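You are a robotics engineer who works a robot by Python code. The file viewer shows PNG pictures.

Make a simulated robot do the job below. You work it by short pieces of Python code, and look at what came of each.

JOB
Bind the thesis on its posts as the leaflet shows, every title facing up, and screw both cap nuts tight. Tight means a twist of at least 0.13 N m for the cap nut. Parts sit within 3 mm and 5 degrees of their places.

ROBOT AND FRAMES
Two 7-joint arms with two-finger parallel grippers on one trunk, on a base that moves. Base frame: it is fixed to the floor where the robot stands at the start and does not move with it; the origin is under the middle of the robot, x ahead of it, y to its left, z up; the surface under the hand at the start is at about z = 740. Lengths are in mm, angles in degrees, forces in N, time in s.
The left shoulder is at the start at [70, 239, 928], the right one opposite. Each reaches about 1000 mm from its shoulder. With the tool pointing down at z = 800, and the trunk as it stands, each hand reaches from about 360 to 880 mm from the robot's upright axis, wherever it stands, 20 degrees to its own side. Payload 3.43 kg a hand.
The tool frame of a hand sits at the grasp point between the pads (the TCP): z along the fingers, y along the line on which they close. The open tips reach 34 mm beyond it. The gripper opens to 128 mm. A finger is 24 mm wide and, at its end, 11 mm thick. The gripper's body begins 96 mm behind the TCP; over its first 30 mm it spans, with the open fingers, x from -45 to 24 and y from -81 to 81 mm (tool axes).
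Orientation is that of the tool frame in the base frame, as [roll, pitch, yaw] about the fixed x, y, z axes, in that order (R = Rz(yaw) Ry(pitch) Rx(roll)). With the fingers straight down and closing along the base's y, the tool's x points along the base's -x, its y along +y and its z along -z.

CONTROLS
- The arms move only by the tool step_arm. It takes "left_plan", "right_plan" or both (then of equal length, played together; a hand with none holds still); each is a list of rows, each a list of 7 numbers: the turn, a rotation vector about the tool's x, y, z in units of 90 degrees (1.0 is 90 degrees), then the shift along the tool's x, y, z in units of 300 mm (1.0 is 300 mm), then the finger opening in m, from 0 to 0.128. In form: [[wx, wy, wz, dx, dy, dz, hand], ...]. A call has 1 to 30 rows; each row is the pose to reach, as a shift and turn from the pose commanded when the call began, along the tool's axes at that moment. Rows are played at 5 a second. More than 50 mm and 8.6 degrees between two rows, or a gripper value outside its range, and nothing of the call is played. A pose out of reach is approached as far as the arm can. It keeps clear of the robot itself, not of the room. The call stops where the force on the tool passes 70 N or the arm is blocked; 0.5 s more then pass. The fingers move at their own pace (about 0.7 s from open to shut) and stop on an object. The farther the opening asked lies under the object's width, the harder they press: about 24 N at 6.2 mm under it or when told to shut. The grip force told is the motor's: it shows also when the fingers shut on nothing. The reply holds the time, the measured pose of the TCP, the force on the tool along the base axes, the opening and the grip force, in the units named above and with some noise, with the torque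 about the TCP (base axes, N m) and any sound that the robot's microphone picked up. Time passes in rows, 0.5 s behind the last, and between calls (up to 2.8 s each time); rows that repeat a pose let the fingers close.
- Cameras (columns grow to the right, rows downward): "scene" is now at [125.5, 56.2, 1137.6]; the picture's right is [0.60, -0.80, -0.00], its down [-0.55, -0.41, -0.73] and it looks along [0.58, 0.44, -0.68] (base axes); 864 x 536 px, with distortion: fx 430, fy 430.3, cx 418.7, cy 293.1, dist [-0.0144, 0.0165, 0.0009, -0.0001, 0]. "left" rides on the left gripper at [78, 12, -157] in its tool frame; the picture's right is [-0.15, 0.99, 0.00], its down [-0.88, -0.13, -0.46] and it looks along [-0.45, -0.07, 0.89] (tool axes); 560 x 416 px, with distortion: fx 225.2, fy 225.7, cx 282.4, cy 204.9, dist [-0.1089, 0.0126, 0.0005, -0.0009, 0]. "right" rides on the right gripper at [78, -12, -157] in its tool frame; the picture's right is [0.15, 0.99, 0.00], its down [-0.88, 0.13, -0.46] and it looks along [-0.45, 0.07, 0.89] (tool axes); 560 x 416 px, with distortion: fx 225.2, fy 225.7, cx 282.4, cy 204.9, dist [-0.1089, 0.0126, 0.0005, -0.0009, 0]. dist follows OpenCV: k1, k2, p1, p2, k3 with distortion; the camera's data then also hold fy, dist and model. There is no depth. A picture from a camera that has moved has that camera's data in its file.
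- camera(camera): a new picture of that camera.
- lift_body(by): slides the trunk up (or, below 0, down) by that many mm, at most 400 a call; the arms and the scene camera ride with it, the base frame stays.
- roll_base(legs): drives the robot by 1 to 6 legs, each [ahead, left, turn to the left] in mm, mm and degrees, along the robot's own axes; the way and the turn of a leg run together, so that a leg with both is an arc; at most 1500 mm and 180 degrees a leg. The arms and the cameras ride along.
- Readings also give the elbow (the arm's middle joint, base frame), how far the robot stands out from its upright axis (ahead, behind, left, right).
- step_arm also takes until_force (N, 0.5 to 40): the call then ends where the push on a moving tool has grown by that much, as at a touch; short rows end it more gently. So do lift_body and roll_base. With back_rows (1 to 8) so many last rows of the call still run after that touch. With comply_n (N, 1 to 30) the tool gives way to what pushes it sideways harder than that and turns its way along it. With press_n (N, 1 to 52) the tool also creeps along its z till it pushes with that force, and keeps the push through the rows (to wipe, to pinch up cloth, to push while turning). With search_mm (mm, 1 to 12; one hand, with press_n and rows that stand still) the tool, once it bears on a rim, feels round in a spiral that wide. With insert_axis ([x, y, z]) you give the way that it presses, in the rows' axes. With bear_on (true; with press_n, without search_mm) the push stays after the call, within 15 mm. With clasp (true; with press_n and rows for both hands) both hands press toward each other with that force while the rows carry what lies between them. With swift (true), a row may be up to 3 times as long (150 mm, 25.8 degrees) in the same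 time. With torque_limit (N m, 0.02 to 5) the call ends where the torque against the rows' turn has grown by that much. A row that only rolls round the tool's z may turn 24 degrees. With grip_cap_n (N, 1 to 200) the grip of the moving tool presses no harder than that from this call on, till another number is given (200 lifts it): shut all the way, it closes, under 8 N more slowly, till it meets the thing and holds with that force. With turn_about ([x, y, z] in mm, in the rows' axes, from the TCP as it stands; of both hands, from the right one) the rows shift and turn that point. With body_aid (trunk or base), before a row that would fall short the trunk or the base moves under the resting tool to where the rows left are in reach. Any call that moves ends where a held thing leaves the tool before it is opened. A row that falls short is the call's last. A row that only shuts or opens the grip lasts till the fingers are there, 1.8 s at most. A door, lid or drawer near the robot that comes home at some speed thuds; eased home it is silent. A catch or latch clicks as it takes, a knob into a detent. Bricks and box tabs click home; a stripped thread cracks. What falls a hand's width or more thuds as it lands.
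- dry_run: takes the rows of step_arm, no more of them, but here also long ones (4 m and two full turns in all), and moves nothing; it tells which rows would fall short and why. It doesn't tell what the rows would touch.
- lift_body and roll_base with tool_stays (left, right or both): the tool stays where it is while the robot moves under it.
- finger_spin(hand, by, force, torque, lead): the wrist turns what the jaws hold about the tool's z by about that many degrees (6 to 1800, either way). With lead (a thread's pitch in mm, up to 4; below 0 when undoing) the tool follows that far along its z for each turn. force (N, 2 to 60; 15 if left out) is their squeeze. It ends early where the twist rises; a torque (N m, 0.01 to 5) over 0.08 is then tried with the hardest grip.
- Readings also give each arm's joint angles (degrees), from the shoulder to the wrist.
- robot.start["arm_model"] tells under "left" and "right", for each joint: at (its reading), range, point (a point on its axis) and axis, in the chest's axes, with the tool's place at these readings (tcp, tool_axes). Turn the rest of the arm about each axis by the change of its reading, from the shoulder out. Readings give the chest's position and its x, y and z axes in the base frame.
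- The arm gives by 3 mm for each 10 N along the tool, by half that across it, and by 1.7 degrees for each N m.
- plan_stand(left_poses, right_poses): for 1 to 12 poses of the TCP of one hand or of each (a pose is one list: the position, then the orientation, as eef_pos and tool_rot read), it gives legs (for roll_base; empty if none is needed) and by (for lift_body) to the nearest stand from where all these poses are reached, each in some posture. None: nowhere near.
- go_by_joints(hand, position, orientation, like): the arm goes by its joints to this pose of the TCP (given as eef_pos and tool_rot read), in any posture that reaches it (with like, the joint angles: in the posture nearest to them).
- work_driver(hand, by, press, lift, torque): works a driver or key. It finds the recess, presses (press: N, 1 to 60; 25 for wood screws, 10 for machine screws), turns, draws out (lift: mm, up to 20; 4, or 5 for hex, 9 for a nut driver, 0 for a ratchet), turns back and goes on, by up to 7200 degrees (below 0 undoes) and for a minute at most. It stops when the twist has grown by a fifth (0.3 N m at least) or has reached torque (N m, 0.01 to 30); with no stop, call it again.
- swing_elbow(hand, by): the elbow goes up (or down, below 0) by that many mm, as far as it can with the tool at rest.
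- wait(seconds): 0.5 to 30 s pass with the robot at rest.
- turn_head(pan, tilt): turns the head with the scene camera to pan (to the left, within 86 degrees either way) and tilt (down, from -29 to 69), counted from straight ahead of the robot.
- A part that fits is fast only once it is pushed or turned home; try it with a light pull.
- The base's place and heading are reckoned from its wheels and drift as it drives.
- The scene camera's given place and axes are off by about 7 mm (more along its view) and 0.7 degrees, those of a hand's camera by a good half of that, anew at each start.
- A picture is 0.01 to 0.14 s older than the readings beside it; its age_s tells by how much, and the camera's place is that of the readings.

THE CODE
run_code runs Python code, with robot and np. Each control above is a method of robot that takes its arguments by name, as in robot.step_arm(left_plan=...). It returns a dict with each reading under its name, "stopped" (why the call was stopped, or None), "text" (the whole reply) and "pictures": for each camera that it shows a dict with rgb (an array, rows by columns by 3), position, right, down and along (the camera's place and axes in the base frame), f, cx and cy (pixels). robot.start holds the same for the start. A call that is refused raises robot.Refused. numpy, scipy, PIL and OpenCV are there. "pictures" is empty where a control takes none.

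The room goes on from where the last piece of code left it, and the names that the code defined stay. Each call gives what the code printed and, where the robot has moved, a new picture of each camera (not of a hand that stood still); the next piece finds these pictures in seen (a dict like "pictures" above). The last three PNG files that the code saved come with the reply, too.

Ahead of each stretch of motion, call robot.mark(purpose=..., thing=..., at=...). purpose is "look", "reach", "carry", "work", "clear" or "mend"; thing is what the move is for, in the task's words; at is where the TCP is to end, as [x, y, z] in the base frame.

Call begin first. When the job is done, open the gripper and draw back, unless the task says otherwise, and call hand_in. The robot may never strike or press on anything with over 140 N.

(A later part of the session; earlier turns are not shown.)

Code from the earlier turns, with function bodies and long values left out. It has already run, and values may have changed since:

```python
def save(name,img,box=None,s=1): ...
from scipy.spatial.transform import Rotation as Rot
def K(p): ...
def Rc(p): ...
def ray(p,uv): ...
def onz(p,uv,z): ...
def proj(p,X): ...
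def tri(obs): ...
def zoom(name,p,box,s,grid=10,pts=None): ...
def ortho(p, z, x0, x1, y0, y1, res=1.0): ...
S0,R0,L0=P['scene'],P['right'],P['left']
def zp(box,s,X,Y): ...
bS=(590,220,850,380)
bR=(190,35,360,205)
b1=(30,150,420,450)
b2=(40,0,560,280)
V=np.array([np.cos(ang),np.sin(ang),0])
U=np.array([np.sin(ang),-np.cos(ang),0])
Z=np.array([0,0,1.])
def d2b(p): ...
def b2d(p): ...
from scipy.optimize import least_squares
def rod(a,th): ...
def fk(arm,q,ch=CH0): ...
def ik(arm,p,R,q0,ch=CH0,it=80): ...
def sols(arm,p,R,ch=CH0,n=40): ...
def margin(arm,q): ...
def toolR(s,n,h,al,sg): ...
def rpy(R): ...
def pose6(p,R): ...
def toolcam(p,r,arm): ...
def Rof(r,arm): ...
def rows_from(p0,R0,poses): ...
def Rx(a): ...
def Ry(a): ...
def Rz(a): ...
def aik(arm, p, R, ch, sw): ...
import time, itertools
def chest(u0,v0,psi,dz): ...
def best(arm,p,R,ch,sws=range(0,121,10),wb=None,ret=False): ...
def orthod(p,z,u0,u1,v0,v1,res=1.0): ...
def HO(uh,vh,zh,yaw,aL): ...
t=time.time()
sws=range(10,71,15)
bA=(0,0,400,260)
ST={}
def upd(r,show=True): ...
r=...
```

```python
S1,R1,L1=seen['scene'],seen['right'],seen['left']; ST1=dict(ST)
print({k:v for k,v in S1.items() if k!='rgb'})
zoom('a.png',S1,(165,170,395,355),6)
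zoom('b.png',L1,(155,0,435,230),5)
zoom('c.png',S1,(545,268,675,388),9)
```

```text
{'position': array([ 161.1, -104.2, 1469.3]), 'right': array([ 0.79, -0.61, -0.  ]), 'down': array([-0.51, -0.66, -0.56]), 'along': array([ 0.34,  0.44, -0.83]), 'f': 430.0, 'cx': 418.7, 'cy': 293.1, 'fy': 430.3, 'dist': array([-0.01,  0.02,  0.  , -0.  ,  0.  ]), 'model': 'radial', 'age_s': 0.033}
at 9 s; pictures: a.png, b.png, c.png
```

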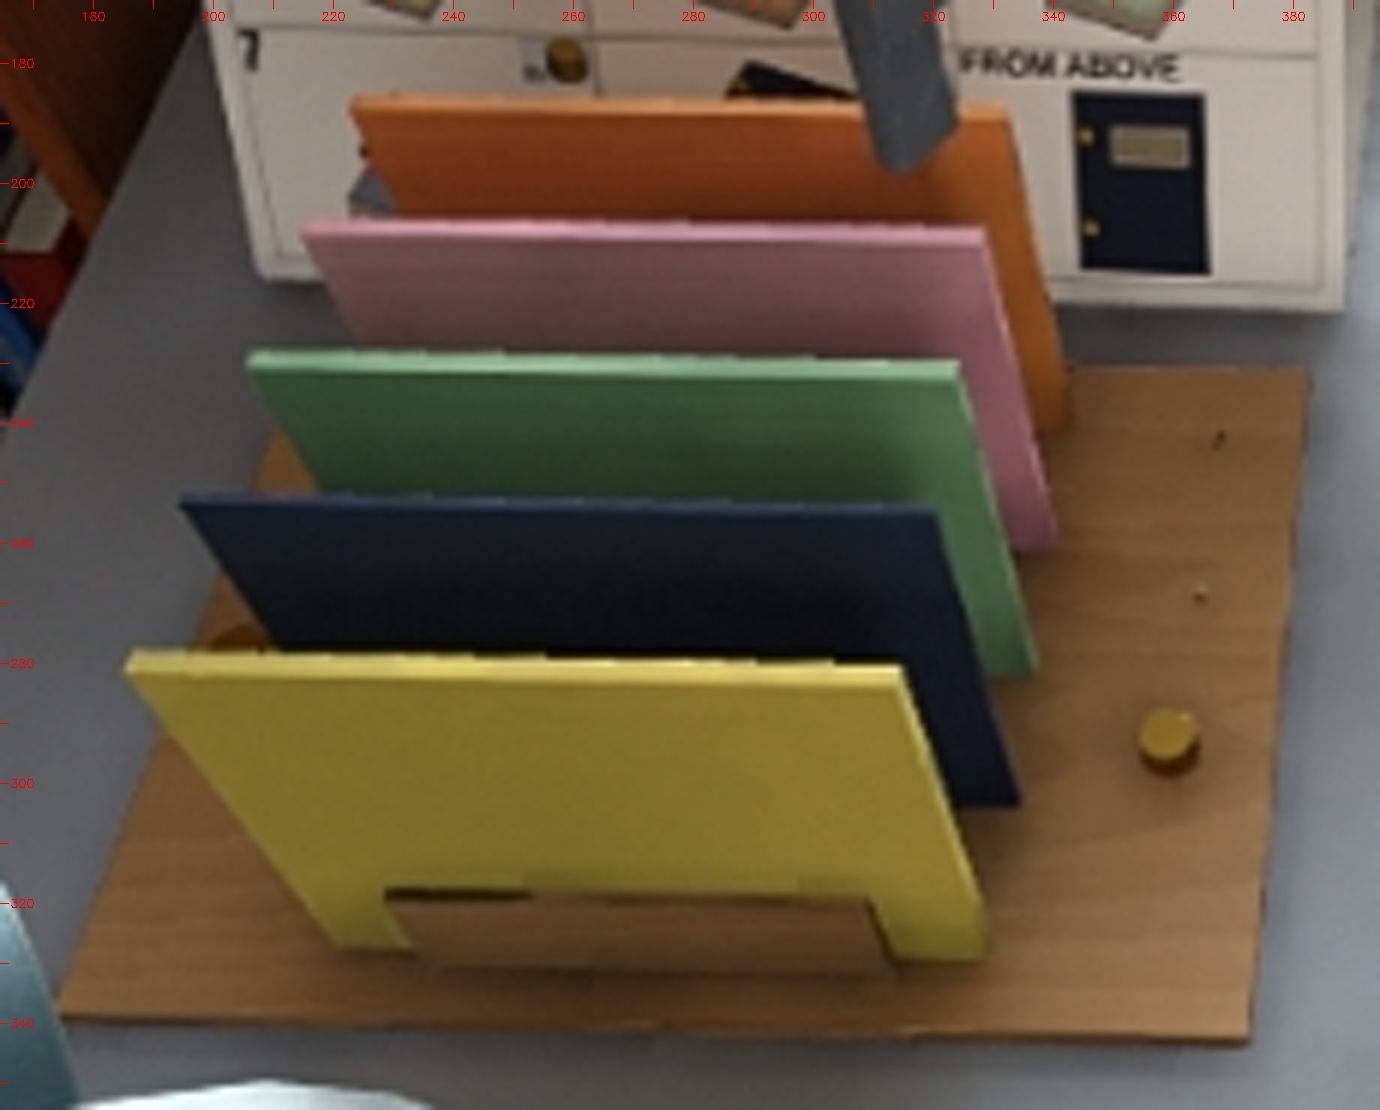

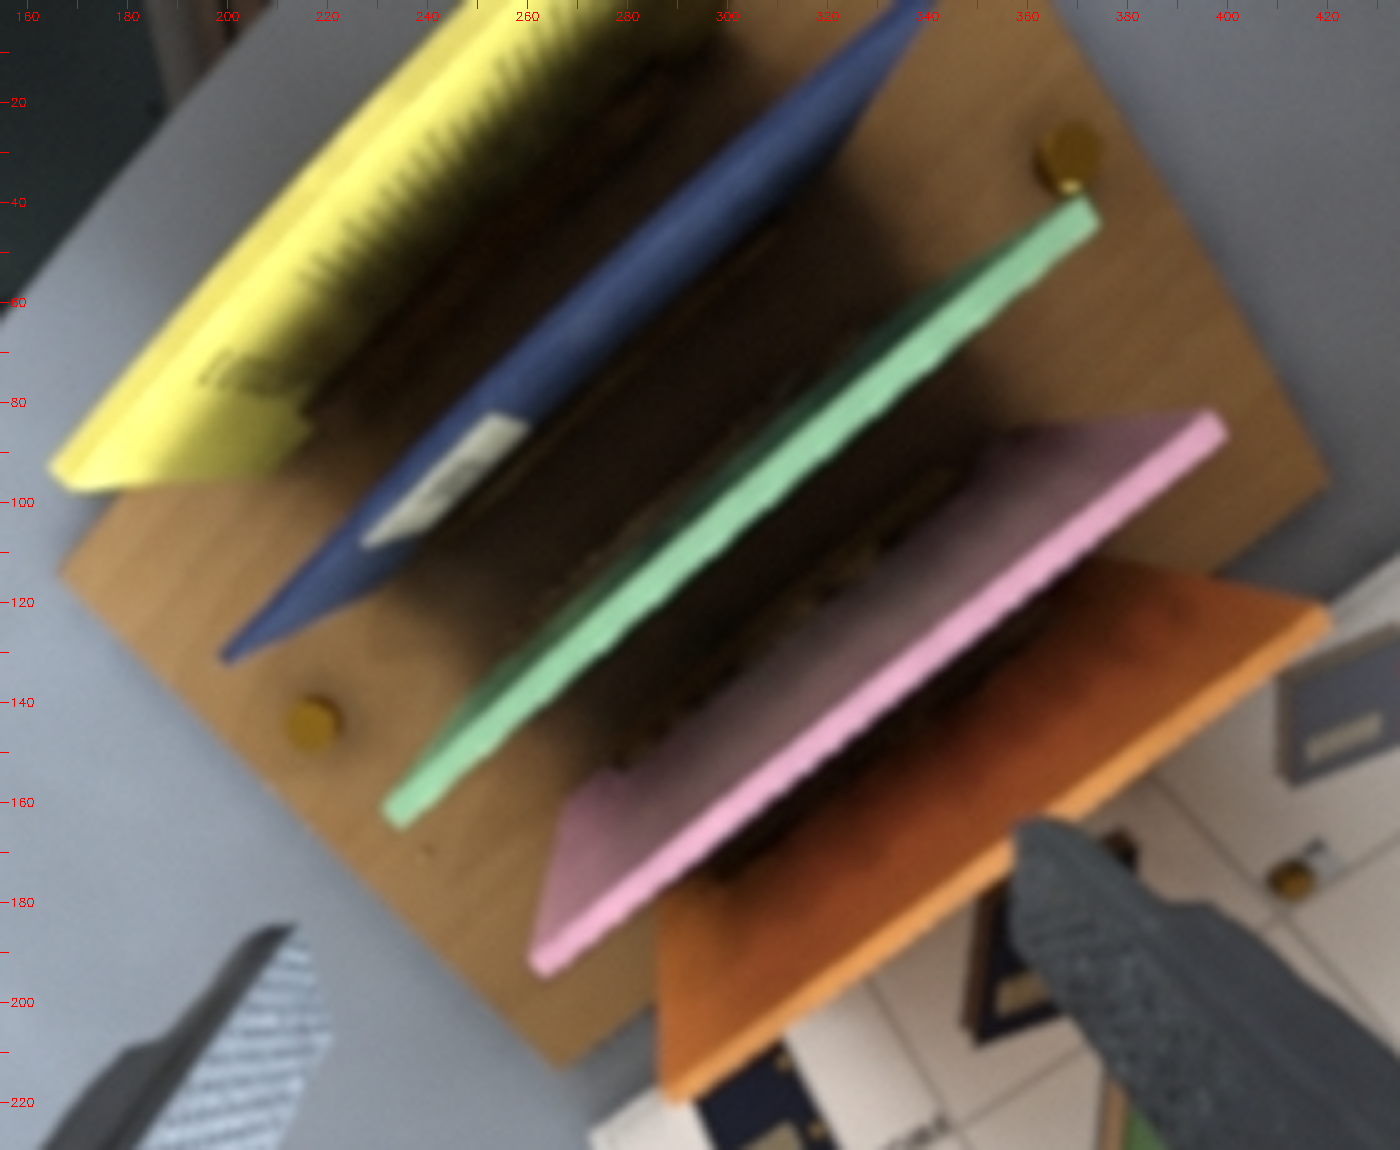

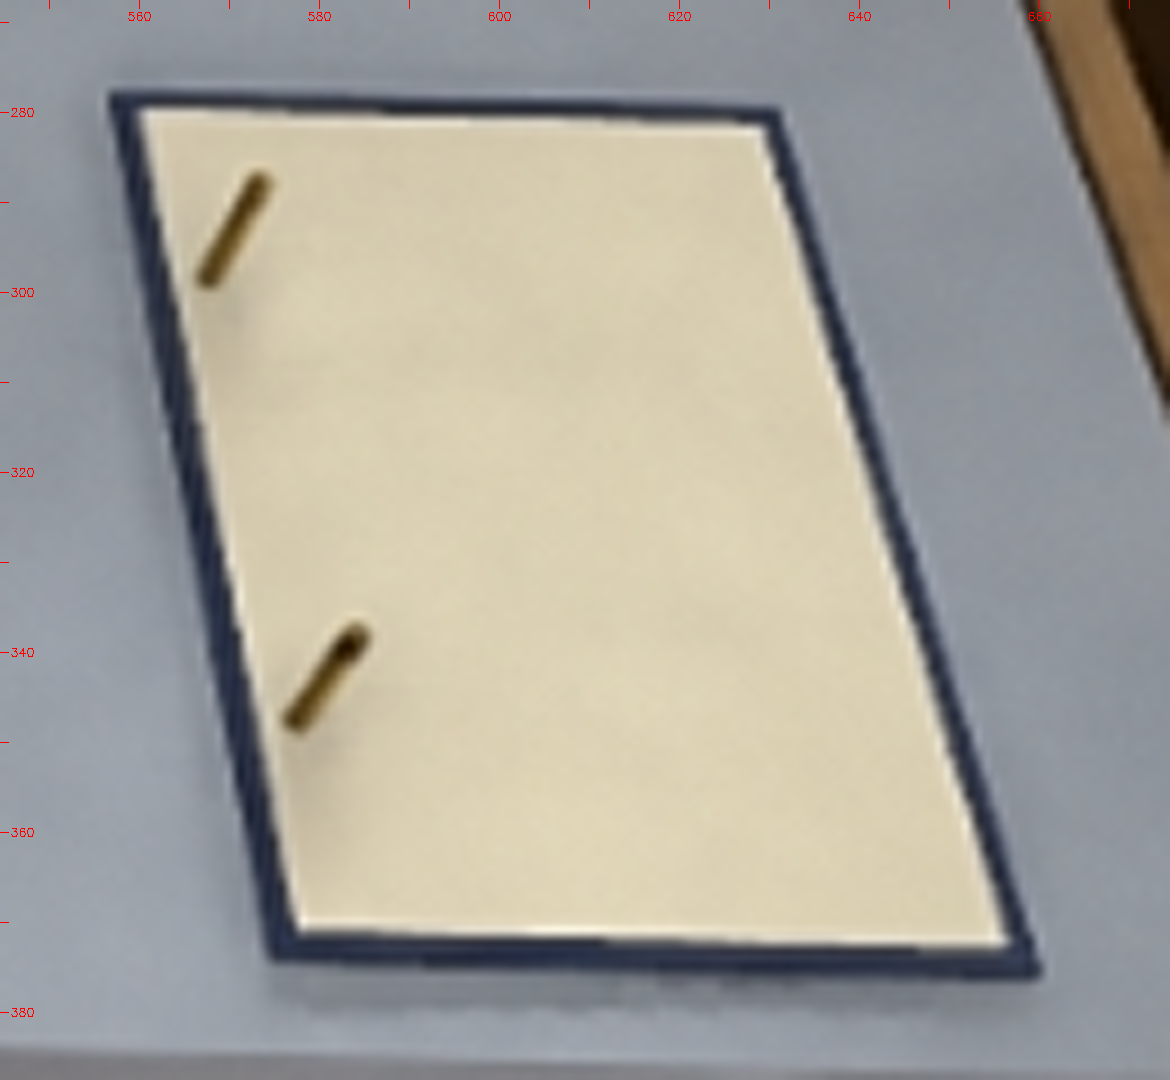

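```python
zoom('a.png',R1,(180,15,330,185),7)
zoom('b.png',L1,(35,200,145,295),10)
zoom('c.png',R1,(480,10,560,160),8)
```

```text
at 9 s; pictures: a.png, b.png, c.png
```

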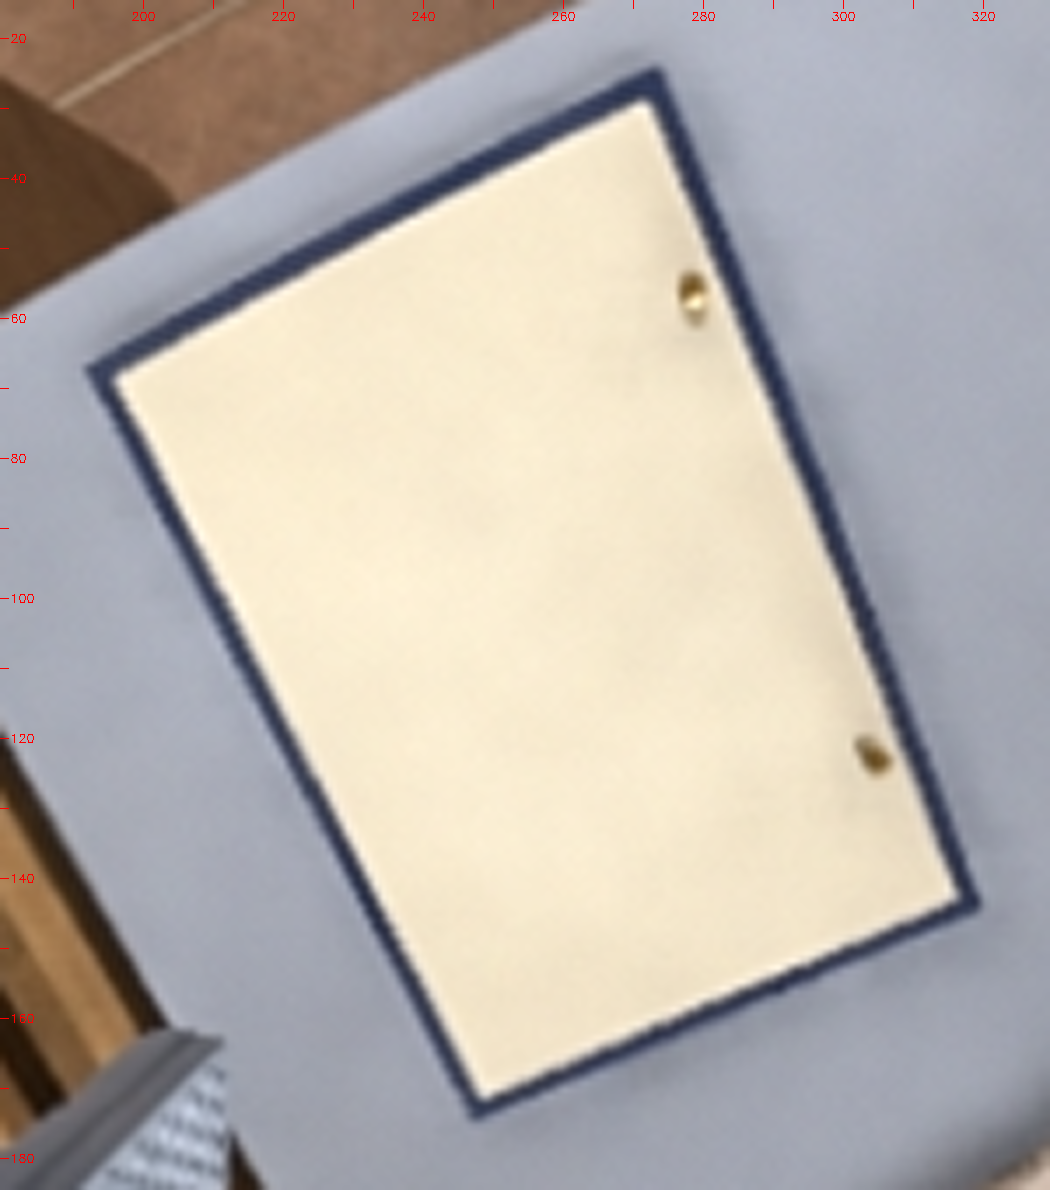

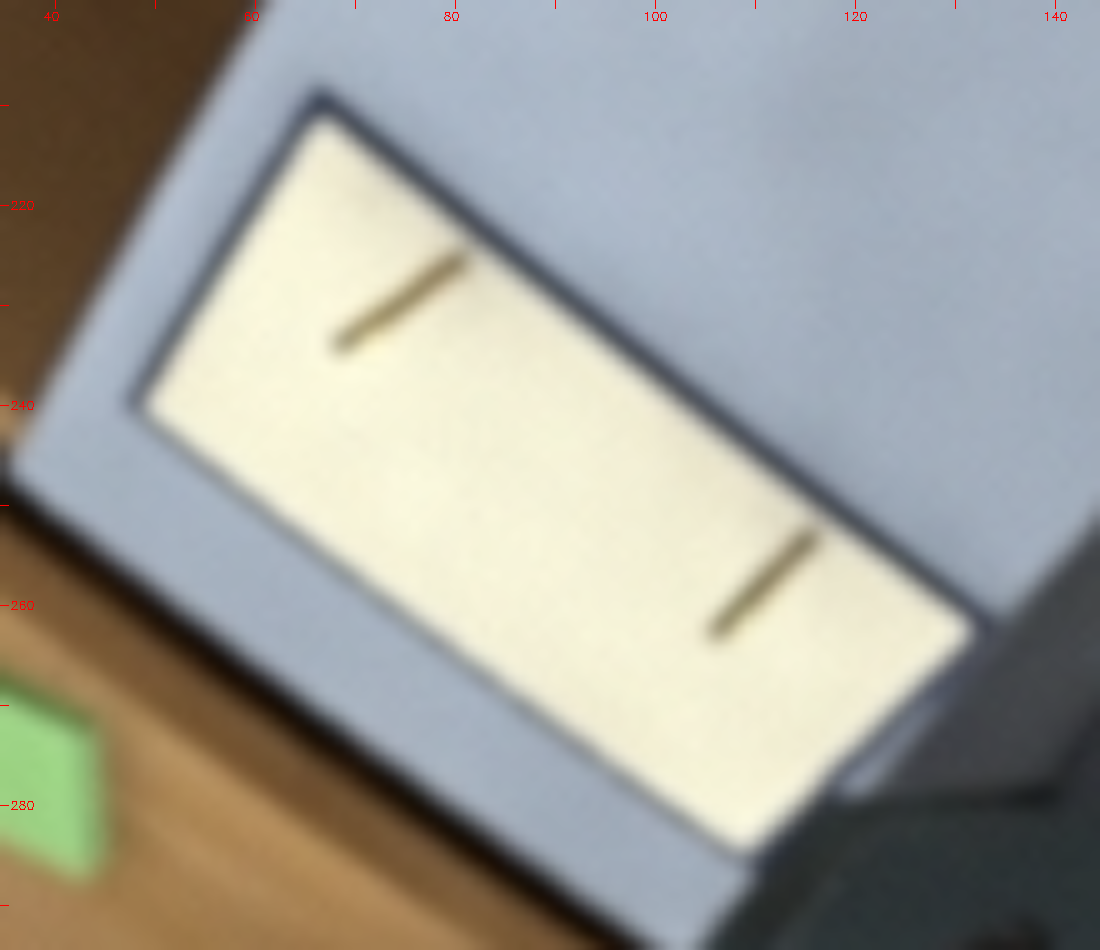

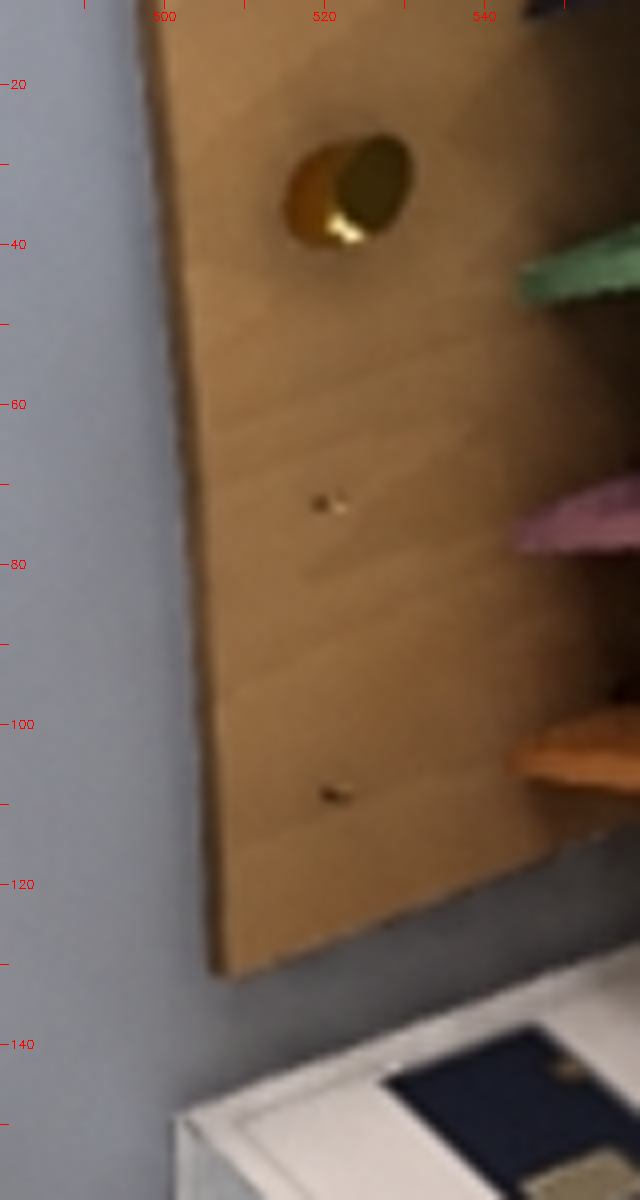

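```python
VIEWS={'S0':(S0,'scene',0),'R0':(R0,'right',0),'L0':(L0,'left',0),'S1':(S1,'scene',1),'R1':(R1,'right',1),'L1':(L1,'left',1)}
OBS=[]
def ob(view,box,s,sig=0.5,**pts):
    for k,q in pts.items(): OBS.append((view,k,zp(box,s,*q),sig))
ob('S0',bS,5,c0=(141,171),c1=(547,105),c2=(1141,583),c3=(638,695),tf=(312,153),tn=(603,429),ff=(259,264),fn=(527,544))
ob('R0',bR,7,c0=(1048,766),c1=(656,1095),c2=(128,569),c3=(520,145),tf=(937,678),tn=(626,312),ff=(916,656))
ob('S0',b1,3.5,yR=(874,452),bR=(876,315),gR=(867,214),pR=(864,125),oR=(865,49),gL=(57,316),pL=(129,209),oL=(186,120),n1=(1105,592),B1=(1265,842),B2=(1136,320),pin=(1099,488))
ob('L0',b2,2.8,0.7,yR=(92,94),bR=(203,153),gR=(326,213),pR=(447,279),oR=(567,345),n1=(364,272),B1=(217,247),B2=(590,444),pin=(457,329),c3=(93,632),c2=(87,735))
ob('R0',(0,0),2.6,0.7,B2=(1383,169))
ob('S1',(165,170),6,yR=(902,674),bR=(937,512),gR=(960,371),pR=(984,236),oR=(1006,113),yL=(127,660),bL=(181,498),gL=(248,358),pL=(303,227),oL=(351,103),n1=(1168,733),B1=(1250,1037),B2=(1311,368),B3=(58,1013),pin=(1201,595))
ob('L1',(155,0),5,yR=(60,479),bR=(222,659),gR=(391,820),pR=(535,969),oR=(668,1099),gL=(1092,209),pL=(1220,421),oL=(1326,614),n1=(312,725),B1=(58,574),B2=(560,1071),pin=(428,852))
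ob('S1',(545,268),9,c0=(139,108),c1=(762,126),c2=(1009,947),c3=(298,931),tf=(262,180),tn=(359,634),ff=(207,279),fn=(294,722))
ob('R1',(180,15),7,c0=(960,896),c1=(483,1100),c2=(113,379),c3=(646,98),tf=(878,762),tn=(692,285))
ob('L1',(35,200),10,0.7,c0=(975,628),c1=(742,853),c2=(143,404),c3=(324,121),tf=(713,635),tn=(336,348),ff=(812,538),fn=(462,261))
ob('R1',(480,10),8,n1=(374,182),pin=(328,502),B2=(229,980))
FIX=[]  # (view, point in base frame, uv, sigma)
def tipobs(view,st,arm,box,s,pts,sig=1.0):
    R=Rof(st,arm); t=np.array(st[arm+'_eef_pos'])
    for loc,q in pts: FIX.append((view,t+R@np.array(loc,float),zp(box,s,*q),sig))
CAL={c:np.zeros(6) for c in('scene','left','right')}
def corr(p,e):
    q=dict(p); R=Rc(p); u,_,vt=np.linalg.svd(R); R=u@vt
    q['position']=np.array(p['position'])+R@e[:3]; R=R@Rot.from_rotvec(np.radians(e[3:])).as_matrix()
    q['right'],q['down'],q['along']=R.T; return q
def odo(p,o):
    q=dict(p); R=Rz(np.radians(o[2])); q['position']=R@p['position']+np.r_[o[:2],0]
    for k in('right','down','along'): q[k]=R@p[k]
    return q
def BA(verbose=True):
    global PT,CAL,VC,ODO
    names=sorted({o[1] for o in OBS}); names=[n for n in names if sum(o[1]==n for o in OBS)>1]
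    obs=[o for o in OBS if o[1] in names]; vs=list(VIEWS)
    X0=np.array([tri([(VIEWS[o[0]][0],o[2]) for o in obs if o[1]==n])[0] for n in names])
    cams=['scene','left','right']; sc=np.r_[[4,4,7,.45,.45,.45],[2.5,2.5,4,.27,.27,.27]*2,[5,5,.6],[.5,.5,.5,.08,.08,.08]*len(vs)]
    def views(x):
        out={}
        for i,v in enumerate(vs):
            p,c,s=VIEWS[v]; k=cams.index(c); q=corr(p,x[6*k:6*k+6]+x[21+6*i:27+6*i])
            out[v]=odo(q,x[18:21]) if s==0 else q
        return out
    def f(x):
        W=views(x); X=x[len(sc):].reshape(-1,3); r=[]
        for v in vs:
            oo=[o for o in obs if o[0]==v]
            if oo: r.append(((proj(W[v],X[[names.index(o[1]) for o in oo]])-np.array([o[2] for o in oo]))/np.array([o[3] for o in oo])[:,None]).ravel())
        for v,Xf,uv,sg in FIX: r.append((proj(W[v],Xf)[0]-uv)/sg)
        for grp in (['c0','c1','c2','c3','ff','fn'],['yR','gR','pR','oR','gL','pL','oL'],['tf','tn'],['B1','B2']):
            z=X[[names.index(n) for n in grp],2]; r.append((z-z.mean())/0.3)
        return np.r_[np.concatenate(r),x[:len(sc)]/sc]
    s=least_squares(f,np.r_[np.zeros(len(sc)),X0.ravel()],loss='soft_l1',f_scale=2)
    x=s.x; PT=dict(zip(names,x[len(sc):].reshape(-1,3))); VC=views(x); ODO=x[18:21]
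    CAL={c:x[6*k:6*k+6] for k,c in enumerate(cams)}
    if verbose:
        sd=np.sqrt(np.diag(np.linalg.inv(s.jac.T@s.jac)))
        print('rms',np.sqrt(np.mean(s.fun**2)),'max',abs(s.fun).max()); print(CAL,ODO)
        for i,n in enumerate(names): print(n,b2d(PT[n]),sd[len(sc)+3*i:len(sc)+3*i+3].round(1))
BA()
print('nut2',b2d(onz(VC['L1'],zp((155,0),5,1073,153),PT['n1'][2])))
```

```text
rms 0.4035311568614279 max 1.4871502421485714
{'scene': array([-1.36, -0.96, -4.99, -0.01, -0.05, -0.29]), 'left': array([-1.29,  0.35, -2.19, -0.21, -0.3 , -0.01]), 'right': array([ 0.67, -0.4 ,  5.95, -0.01, -0.35, -0.07])} [-0.08  2.    0.09]
B1 [ 95.08 387.3  749.78] [2.3 2.1 3.1]
B2 [ 92.82 665.18 749.91] [2.4 2.3 3.1]
bR [ 12.48 469.91 904.39] [2.2 2.  2.8]
c0 [470.95 543.37 747.6 ] [2.4 2.4 3.2]
c1 [614.42 543.38 747.52] [2.7 2.6 3.3]
c2 [614.56 340.79 747.57] [2.5 2.8 3.2]
c3 [471.61 340.88 747.44] [2.3 2.4 3.2]
ff [479.35 497.1  747.6 ] [2.4 2.4 3.2]
fn [479.11 387.22 747.54] [2.4 2.4 3.2]
gL [-200.58  524.45  902.43] [2.6 2.4 2.8]
gR [ 10.47 525.18 902.35] [2.2 2.  2.8]
n1 [ 59.84 491.08 763.54] [2.3 2.1 3.1]
oL [-200.74  633.49  902.4 ] [2.6 2.7 2.8]
oR [  9.85 634.85 902.15] [2.3 2.2 2.8]
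pL [-200.41  578.89  902.4 ] [2.6 2.5 2.8]
pR [ 10.17 579.91 902.32] [2.2 2.1 2.8]
pin [ 64.51 555.72 754.15] [2.3 2.2 3.2]
tf [479.43 496.34 787.68] [2.3 2.3 3.1]
tn [479.5  387.14 787.64] [2.3 2.4 3.1]
yR [ 11.13 415.5  902.39] [2.2 1.9 2.8]
nut2 [[-258.56  517.42  763.54]]
at 9 s; pictures: none, as the robot has not moved
```

```python
from scipy.spatial.transform import Slerp
from scipy.ndimage import gaussian_filter1d
def CH(): return (np.array(ST['chest position']),np.array(ST['chest axes']).T)
def cur(arm): return np.array(ST[arm+'_eef_pos'],float),Rof(ST,arm)
GR={'left':128.,'right':128.}
def dense(p0,R0,g0,wps,vmax,wmax,blend):
    ps=[p0]+[np.array(w[0],float) for w in wps]; Rs=[R0]+[w[1] for w in wps]; gs=[g0]+[w[2] for w in wps]
    T=[0]
    for i,w in enumerate(wps):
        v=w[3] if len(w)>3 else vmax
        T.append(T[-1]+max(np.linalg.norm(ps[i+1]-ps[i])/v,np.degrees(Rot.from_matrix(Rs[i].T@Rs[i+1]).magnitude())/wmax,0.3))
    t=np.linspace(0,T[-1],600)
    Pp=np.array([np.interp(t,T,[p[k] for p in ps]) for k in range(3)]).T
    Q=Slerp(T,Rot.from_matrix(np.array(Rs)))(t).as_quat()
    for i in range(1,len(Q)):
        if Q[i]@Q[i-1]<0: Q[i]*=-1
    A=np.c_[Pp,Q]
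    if blend>0 and len(wps)>1:
        B=np.r_[2*A[0]-A[:0:-1],A,2*A[-1]-A[-2::-1]]
        A=gaussian_filter1d(B,blend/T[-1]*600,axis=0)[599:1199]
    return T[-1],A,np.interp(t,T,gs)
def sample(dn,n):
    T,A,G=dn; k=np.arange(n)+.5; ramp=min(2.5,n/2); v=np.minimum(1,np.minimum(k,n-k)/ramp); s=np.cumsum(v)/v.sum()*599
    out=[]
    for x in s:
        a=np.array([np.interp(x,np.arange(600),A[:,j]) for j in range(7)])
        out.append((a[:3],Rot.from_quat(a[3:]).as_matrix(),float(np.interp(x,np.arange(600),G))))
    return out
def plan(left=None,right=None,vmax=42,wmax=7.6,blend=0.7,n=None):
    dn={a:dense(*cur(a),GR[a],w,vmax,wmax,blend) for a,w in(('left',left),('right',right)) if w}
    n=n or int(np.ceil(max(d[0] for d in dn.values())+2.5))
    ps={a:sample(d,n) for a,d in dn.items()}
    return {a+'_plan':rows_from(*cur(a),q) for a,q in ps.items()},ps
def brief(r,arms=('left','right')):
    if r['stopped']: print('STOPPED:',r['stopped'])
    known=set(robot.start)
    for k in r:
        if k not in known: print(k,':',r[k])
    for a in arms:
        if a+'_eef_pos' in r: print(a,'t',r['clock'],'uvz',b2d(r[a+'_eef_pos']),'F',b2d(r[a+'_force']).round(1),'M',b2d(r[a+'_moment']),'open',r[a+'_opening'],r[a+'_finger_force'],'q',np.round(r[a+'_joint angles']),'elb',b2d(r[a+'_elbow']).round())
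    print('chest z',r['chest position'][2])
def go(left=None,right=None,vmax=42,wmax=7.6,blend=0.7,n=None,**kw):
    pl,ps=plan(left,right,vmax,wmax,blend,n)
    r=upd(robot.step_arm(**pl,**kw),False)
    for a in ps: GR[a]=ps[a][-1][2]
    brief(r,list(ps))
    for a in ps:
        p,R=cur(a); print('  err',a,b2d(p-ps[a][-1][0]),b2d(np.degrees(Rot.from_matrix(R@ps[a][-1][1].T).as_rotvec())))
    return r
def dry(left=None,right=None,**k):
    pl,ps=plan(left,right,**k); print(len(list(pl.values())[0]),'rows:',robot.dry_run(**pl)['text'])
def drylong(arm,poses): print(robot.dry_run(**{arm+'_plan':rows_from(*cur(arm),[w[:3] for w in poses])})['text'])
def mark(purpose,thing,p): robot.mark(purpose=purpose,thing=thing,at=[round(float(x),1) for x in p])
def HO(uh,vh,zh,yaw,aL=20,sg=1):
    h=np.cos(np.radians(yaw))*U+np.sin(np.radians(yaw))*V; n=np.cross(Z,h)
    c=d2b([uh,vh,zh])   # middle of the fore edge
    return c-6*h-2*Z,toolR(-Z,n,h,aL,1),c-107*h-35*Z,toolR(-Z,n,h,90,sg)
def showik(arm,p,R,sws=range(0,121,20)):
    for sw in sws:
        o=aik(arm,p,R,CH(),sw)
        if o is None: print('  out of reach'); return
        print(' ',sw,o[0][0].round(),round(o[1]),o[2][0].round(),o[2][1].round(),b2d(o[3]).round())
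pl,Rl,pr,Rr=HO(380,480,975,75)
print('R handover');showik('right',pr,Rr)
print('R place');showik('right',d2b([580,335,770]),toolR(-U,Z,V,90,1))
print('L handover');showik('left',pl,Rl)
Rpick=toolR(-Z,V,U,20,1)
print('L pink');showik('left',d2b([-101,579.4,900]),Rpick)
print('L yellow up');showik('left',d2b([-101,415,1065]),Rpick)
drylong('right',[(pr-60*Rr[:,2],Rr,36),(pr,Rr,0),(d2b([580,335,810]),toolR(-U,Z,V,90,1),0),(d2b([580,335,765]),toolR(-U,Z,V,90,1),0)])
drylong('left',[(d2b([-101,579.4,960]),Rpick,36),(d2b([-101,579.4,900]),Rpick,36),(d2b([-101,579.4,1065]),Rpick,36),(pl,Rl,0),(d2b([-101,415,960]),Rpick,36),(d2b([-101,415,900]),Rpick,36),(d2b([-101,415,1065]),Rpick,36),(pl,Rl,0)])
print('shelf',b2d(tri([(VC['S1'],(180,208)),(VC['L1'],(485,100))])[0]))
```

```text
R handover
  0 [ -2.   2. -52.] 114 [-63. -40.  56.] [ 117.   40. -124.] [ 402. -158.  849.]
  20 [ 11.  10. -66.] 114 [-62. -56.  67.] [ 118.   56. -113.] [ 493. -112.  862.]
  40 [ 26.  13. -83.] 114 [-58. -72.  77.] [ 122.   72. -103.] [564. -47. 898.]
  60 [  41.   13. -100.] 114 [-52. -87.  88.] [128.  87. -92.] [607.  27. 953.]
  80 [  55.    8. -116.] 114 [ -43. -101.  100.] [137. 101. -80.] [ 617.  103. 1021.]
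  100 [  67.    0. -131.] 114 [ -31. -112.  115.] [149. 112. -65.] [ 592.  171. 1093.]
  120 [  78.  -11. -143.] 114 [ -14. -119.  134.] [166. 119. -46.] [ 536.  223. 1161.]
R place
  0 [-5. -0.  1.] 88 [102. -34. -15.] [-78.  34. 165.] [ 402. -178.  849.]
  20 [ -4.  12. -15.] 88 [129. -20. -29.] [-51.  20. 151.] [ 477. -212.  857.]
  40 [  1.  23. -33.] 88 [-169.  -14.  -81.] [11. 14. 99.] [ 556. -221.  879.]
  60 [ 11.  32. -53.] 88 [-119.  -23. -120.] [61. 23. 60.] [ 629. -204.  913.]
  80 [ 24.  37. -76.] 88 [ -98.  -38. -129.] [82. 38. 51.] [ 688. -164.  954.]
  100 [  39.   38. -102.] 88 [ -84.  -53. -129.] [96. 53. 51.] [ 725. -105.  997.]
  120 [  53.   33. -126.] 88 [ -73.  -68. -126.] [107.  68.  54.] [ 737.  -35. 1038.]
L handover
  0 [ 32.  -9. -14.] 113 [ -14. -128.   23.] [ 166.  128. -157.] [195. 253. 935.]
  20 [ 37.   5. -28.] 113 [   9. -129.   46.] [-171.  129. -134.] [131. 330. 952.]
  40 [ 46.  17. -43.] 113 [  30. -123.   68.] [-150.  123. -112.] [  79.  402. 1002.]
  60 [ 58.  26. -61.] 113 [  45. -112.   84.] [-135.  112.  -96.] [  46.  460. 1078.]
  80 [ 74.  30. -82.] 113 [ 57. -97.  96.] [-123.   97.  -84.] [  35.  498. 1173.]
  100 [  91.   29. -104.] 113 [ 65. -81. 104.] [-115.   81.  -76.] [  48.  509. 1273.]
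  120 [ 106.   23. -125.] 113 [ 71. -65. 111.] [-109.   65.  -69.] [  83.  494. 1367.]
L pink
  0 [21. 24. 47.] 99 [  27. -134.  -92.] [-153.  134.   88.] [-87. 318. 929.]
  20 [11. 34. 37.] 99 [  49. -124.  -75.] [-131.  124.  105.] [-173.  291.  944.]
  40 [ 1. 46. 29.] 99 [  64. -110.  -65.] [-116.  110.  115.] [-252.  276.  988.]
  60 [-8. 58. 21.] 99 [ 77. -94. -59.] [-103.   94.  121.] [-314.  275. 1056.]
  80 [-17.  71.  15.] 99 [ 88. -78. -57.] [-92.  78. 123.] [-351.  287. 1138.]
  100 [-32.  84.  14.] 99 [ 99. -61. -58.] [-81.  61. 122.] [-360.  311. 1226.]
  120 [161.  83. 166.] 99 [114. -45. -64.] [-66.  45. 116.] [-339.  345. 1309.]
L yellow up
  0 [21. 33. 54.] 132 [  90. -162.  -30.] [-90. 162. 150.] [-140.  336.  960.]
  20 [ 5. 42. 52.] 132 [  93. -143.  -31.] [-87. 143. 149.] [-237.  283.  980.]
  40 [-14.  52.  54.] 132 [  96. -123.  -33.] [-84. 123. 147.] [-321.  235. 1036.]
  60 [-38.  61.  63.] 132 [  99. -104.  -36.] [-81. 104. 144.] [-384.  198. 1123.]
  80 [-73.  66.  81.] 132 [102. -84. -39.] [-78.  84. 141.] [-416.  178. 1229.]
  100 [-112.   65.  105.] 132 [107. -66. -45.] [-73.  66. 135.] [-414.  175. 1341.]
  120 [-143.   58.  121.] 132 [116. -47. -53.] [-64.  47. 127.] [-379.  191. 1447.]
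right hand would fall short: row 1, 2, 3, 4 (row 1: joint 3, 5 at its end (1 is at the shoulder); short by 51.0 mm and 17.0 degrees; another posture of the arm reaches the last pose; with body_aid the robot looks for a place from which the rows are in reach)
every row is in reach
shelf [-434.77  784.92  687.32]
at 9 s; pictures: scene
```

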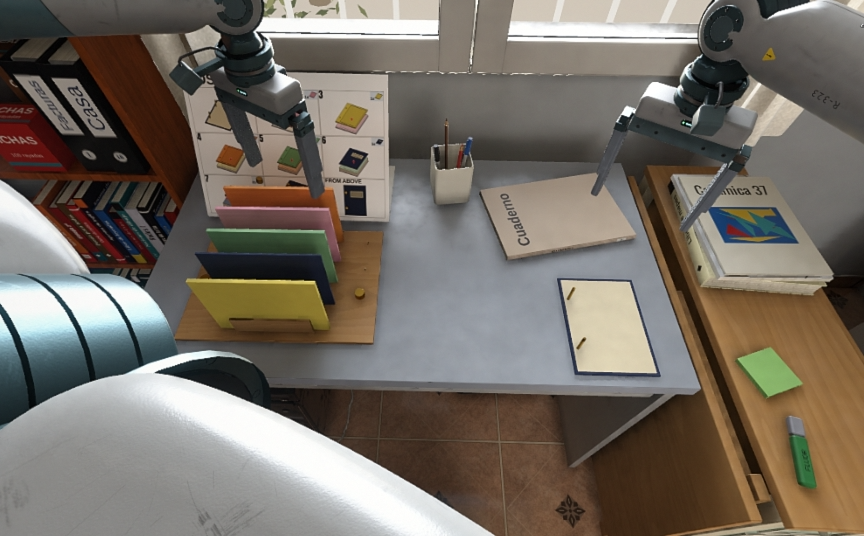

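```python
pl,Rl,pr,Rr=HO(430,480,945,85,sg=-1)
Rplace=toolR(-U,Z,V,90,-1)
print('R pre');showik('right',pr-60*Rr[:,2],Rr,range(20,91,20))
print('R place');showik('right',d2b([580,335,770]),Rplace,range(20,101,20))
print('L handover');showik('left',pl,Rl,range(60,121,20))
drylong('left',[(d2b([-101,579.4,960]),Rpick,36),(d2b([-101,579.4,900]),Rpick,36),(d2b([-101,579.4,1065]),Rpick,36),(pl,Rl,0),(pl-50*Rl[:,2],Rl,0),(d2b([-101,415,960]),Rpick,36),(d2b([-101,415,900]),Rpick,36),(d2b([-101,415,1065]),Rpick,36),(pl,Rl,0)])
print('pen top',b2d(tri([(VC['S1'],(446,118)),(VC['S0'],(412,83))])[0]),'cup',b2d(onz(VC['S1'],[(437,204),(466,202)],742)),'notebook',b2d(onz(VC['S1'],[(507,259),(635,237),(480,190)],752)))
```

```text
R pre
  20 [ -3.  20. -49.] 120 [ -56.  -30. -116.] [124.  30.  64.] [ 515. -235.  868.]
  40 [ 12.  28. -68.] 120 [ -62.  -46. -100.] [118.  46.  80.] [ 605. -186.  898.]
  60 [ 29.  31. -90.] 120 [-62. -63. -89.] [118.  63.  91.] [ 670. -115.  943.]
  80 [  46.   29. -111.] 120 [-58. -79. -79.] [122.  79. 101.] [703. -31. 999.]
R place
  20 [ -4.  12. -15.] 88 [129. -20. 151.] [-51.  20. -29.] [ 477. -212.  857.]
  40 [  1.  23. -33.] 88 [-169.  -14.   99.] [ 11.  14. -81.] [ 556. -221.  879.]
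  60 [ 11.  32. -53.] 88 [-119.  -23.   60.] [  61.   23. -120.] [ 629. -204.  913.]
  80 [ 24.  37. -76.] 88 [-98. -38.  51.] [  82.   38. -129.] [ 688. -164.  954.]
  100 [  39.   38. -102.] 88 [-84. -53.  51.] [  96.   53. -129.] [ 725. -105.  997.]
L handover
  60 [ 59.  18. -65.] 102 [  42. -110.   93.] [-138.  110.  -87.] [ 101.  447. 1074.]
  80 [ 73.  22. -85.] 102 [ 55. -97. 104.] [-125.   97.  -76.] [  96.  485. 1161.]
  100 [  88.   21. -105.] 102 [ 65. -83. 113.] [-115.   83.  -67.] [ 112.  496. 1252.]
  120 [ 101.   15. -123.] 102 [ 74. -67. 119.] [-106.   67.  -61.] [ 146.  482. 1339.]
every row is in reach
pen top [227.54 843.41 915.98] cup [[214.9  761.22 742.  ]
 [284.09 769.93 742.  ]] notebook [[364.35 591.68 752.  ]
 [654.64 662.31 752.  ]
 [317.93 801.21 752.  ]]
at 9 s; pictures: scene
```

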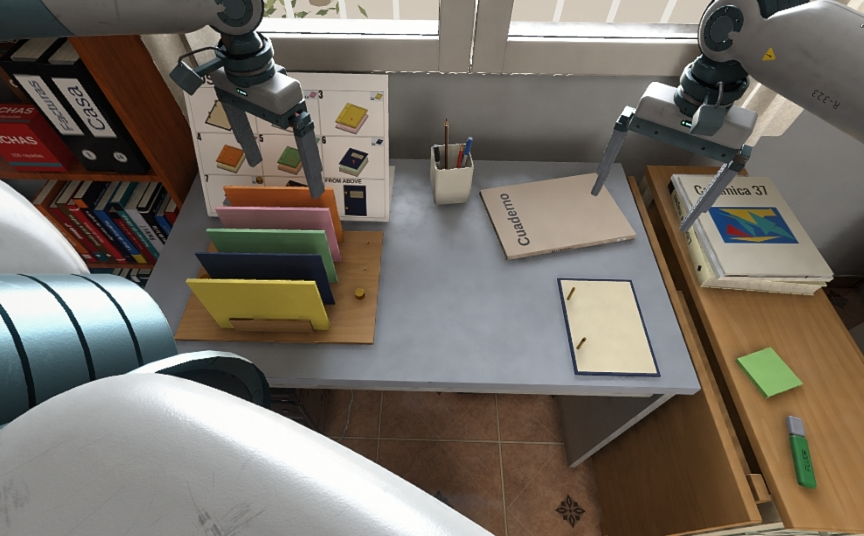

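```python
SLOT=dict(yellow=415.0,blue=469.5,green=524.8,pink=579.4,orange=634.2)
pk=d2b([-101,SLOT['pink'],900])
mark('reach','pink chapter',pk)
r=go(left=[(pk+60*Z,Rpick,36)])
```

```text
left joints allow a turn about the tool's z of : [110.0, -220.0]
left t 13.0 uvz [-101.29  577.46  963.7 ] F [ 0.6 -0.9 -0.3] M [-0.04 -0.02 -0.05] open 35.0 0.1 q [ 117.   96. -129.  103.  101.  -67.  -54.] elb [-368.  299. 1254.]
chest z 1280.1
  err left [-0.29 -1.94  3.7 ] [ 0.   0.3 -0.1]
at 13 s; pictures: scene, left
```

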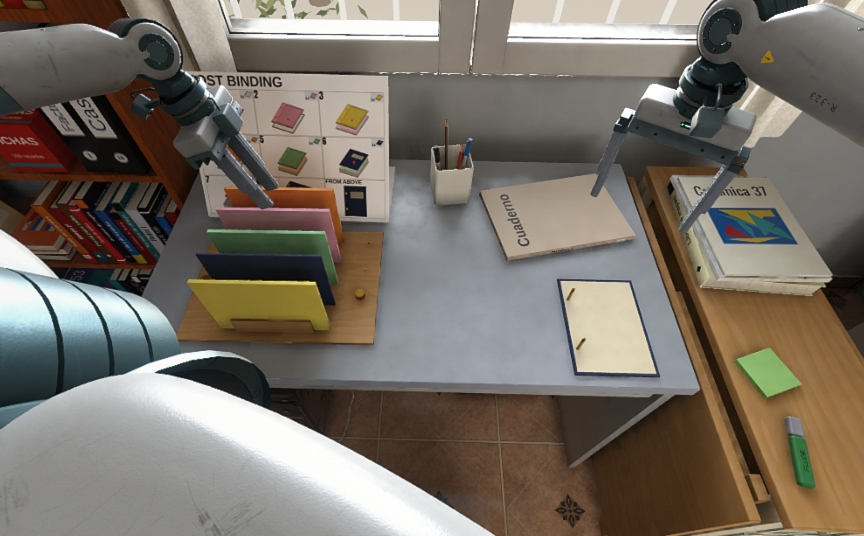

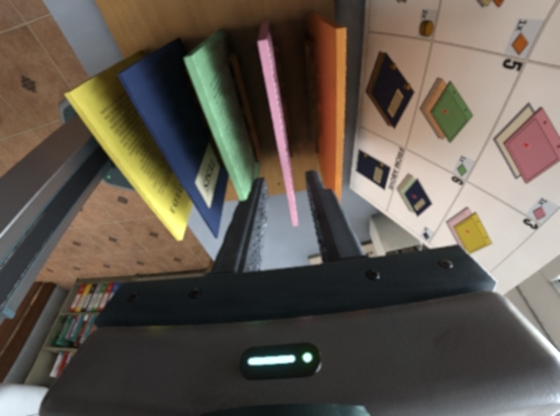

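```python
L2,S2=seen['left'],seen['scene']; ST2=dict(ST)
Lc=corr(L2,CAL['left']); Sc=corr(S2,CAL['scene'])
p,R=cur('left'); o=ST['left_opening']/2
tips=[p+R@np.array([x,y,34]) for x in(12,-12) for y in(-o,o)]
zoom('a.png',L2,(150,0,370,250),5,pts=proj(Lc,[PT[k] for k in('yR','bR','gR','pR','oR','gL','pL','oL')]+tips))
zoom('b.png',S2,(120,70,300,230),7,pts=proj(Sc,tips))
p,R=cur('right'); o=64
tips=[p+R@np.array([x,y,34]) for x in(12,-12) for y in(-o,o)]
zoom('c.png',S2,(570,60,770,250),6,pts=proj(Sc,tips))
```

```text
at 13 s; pictures: a.png, b.png, c.png
```

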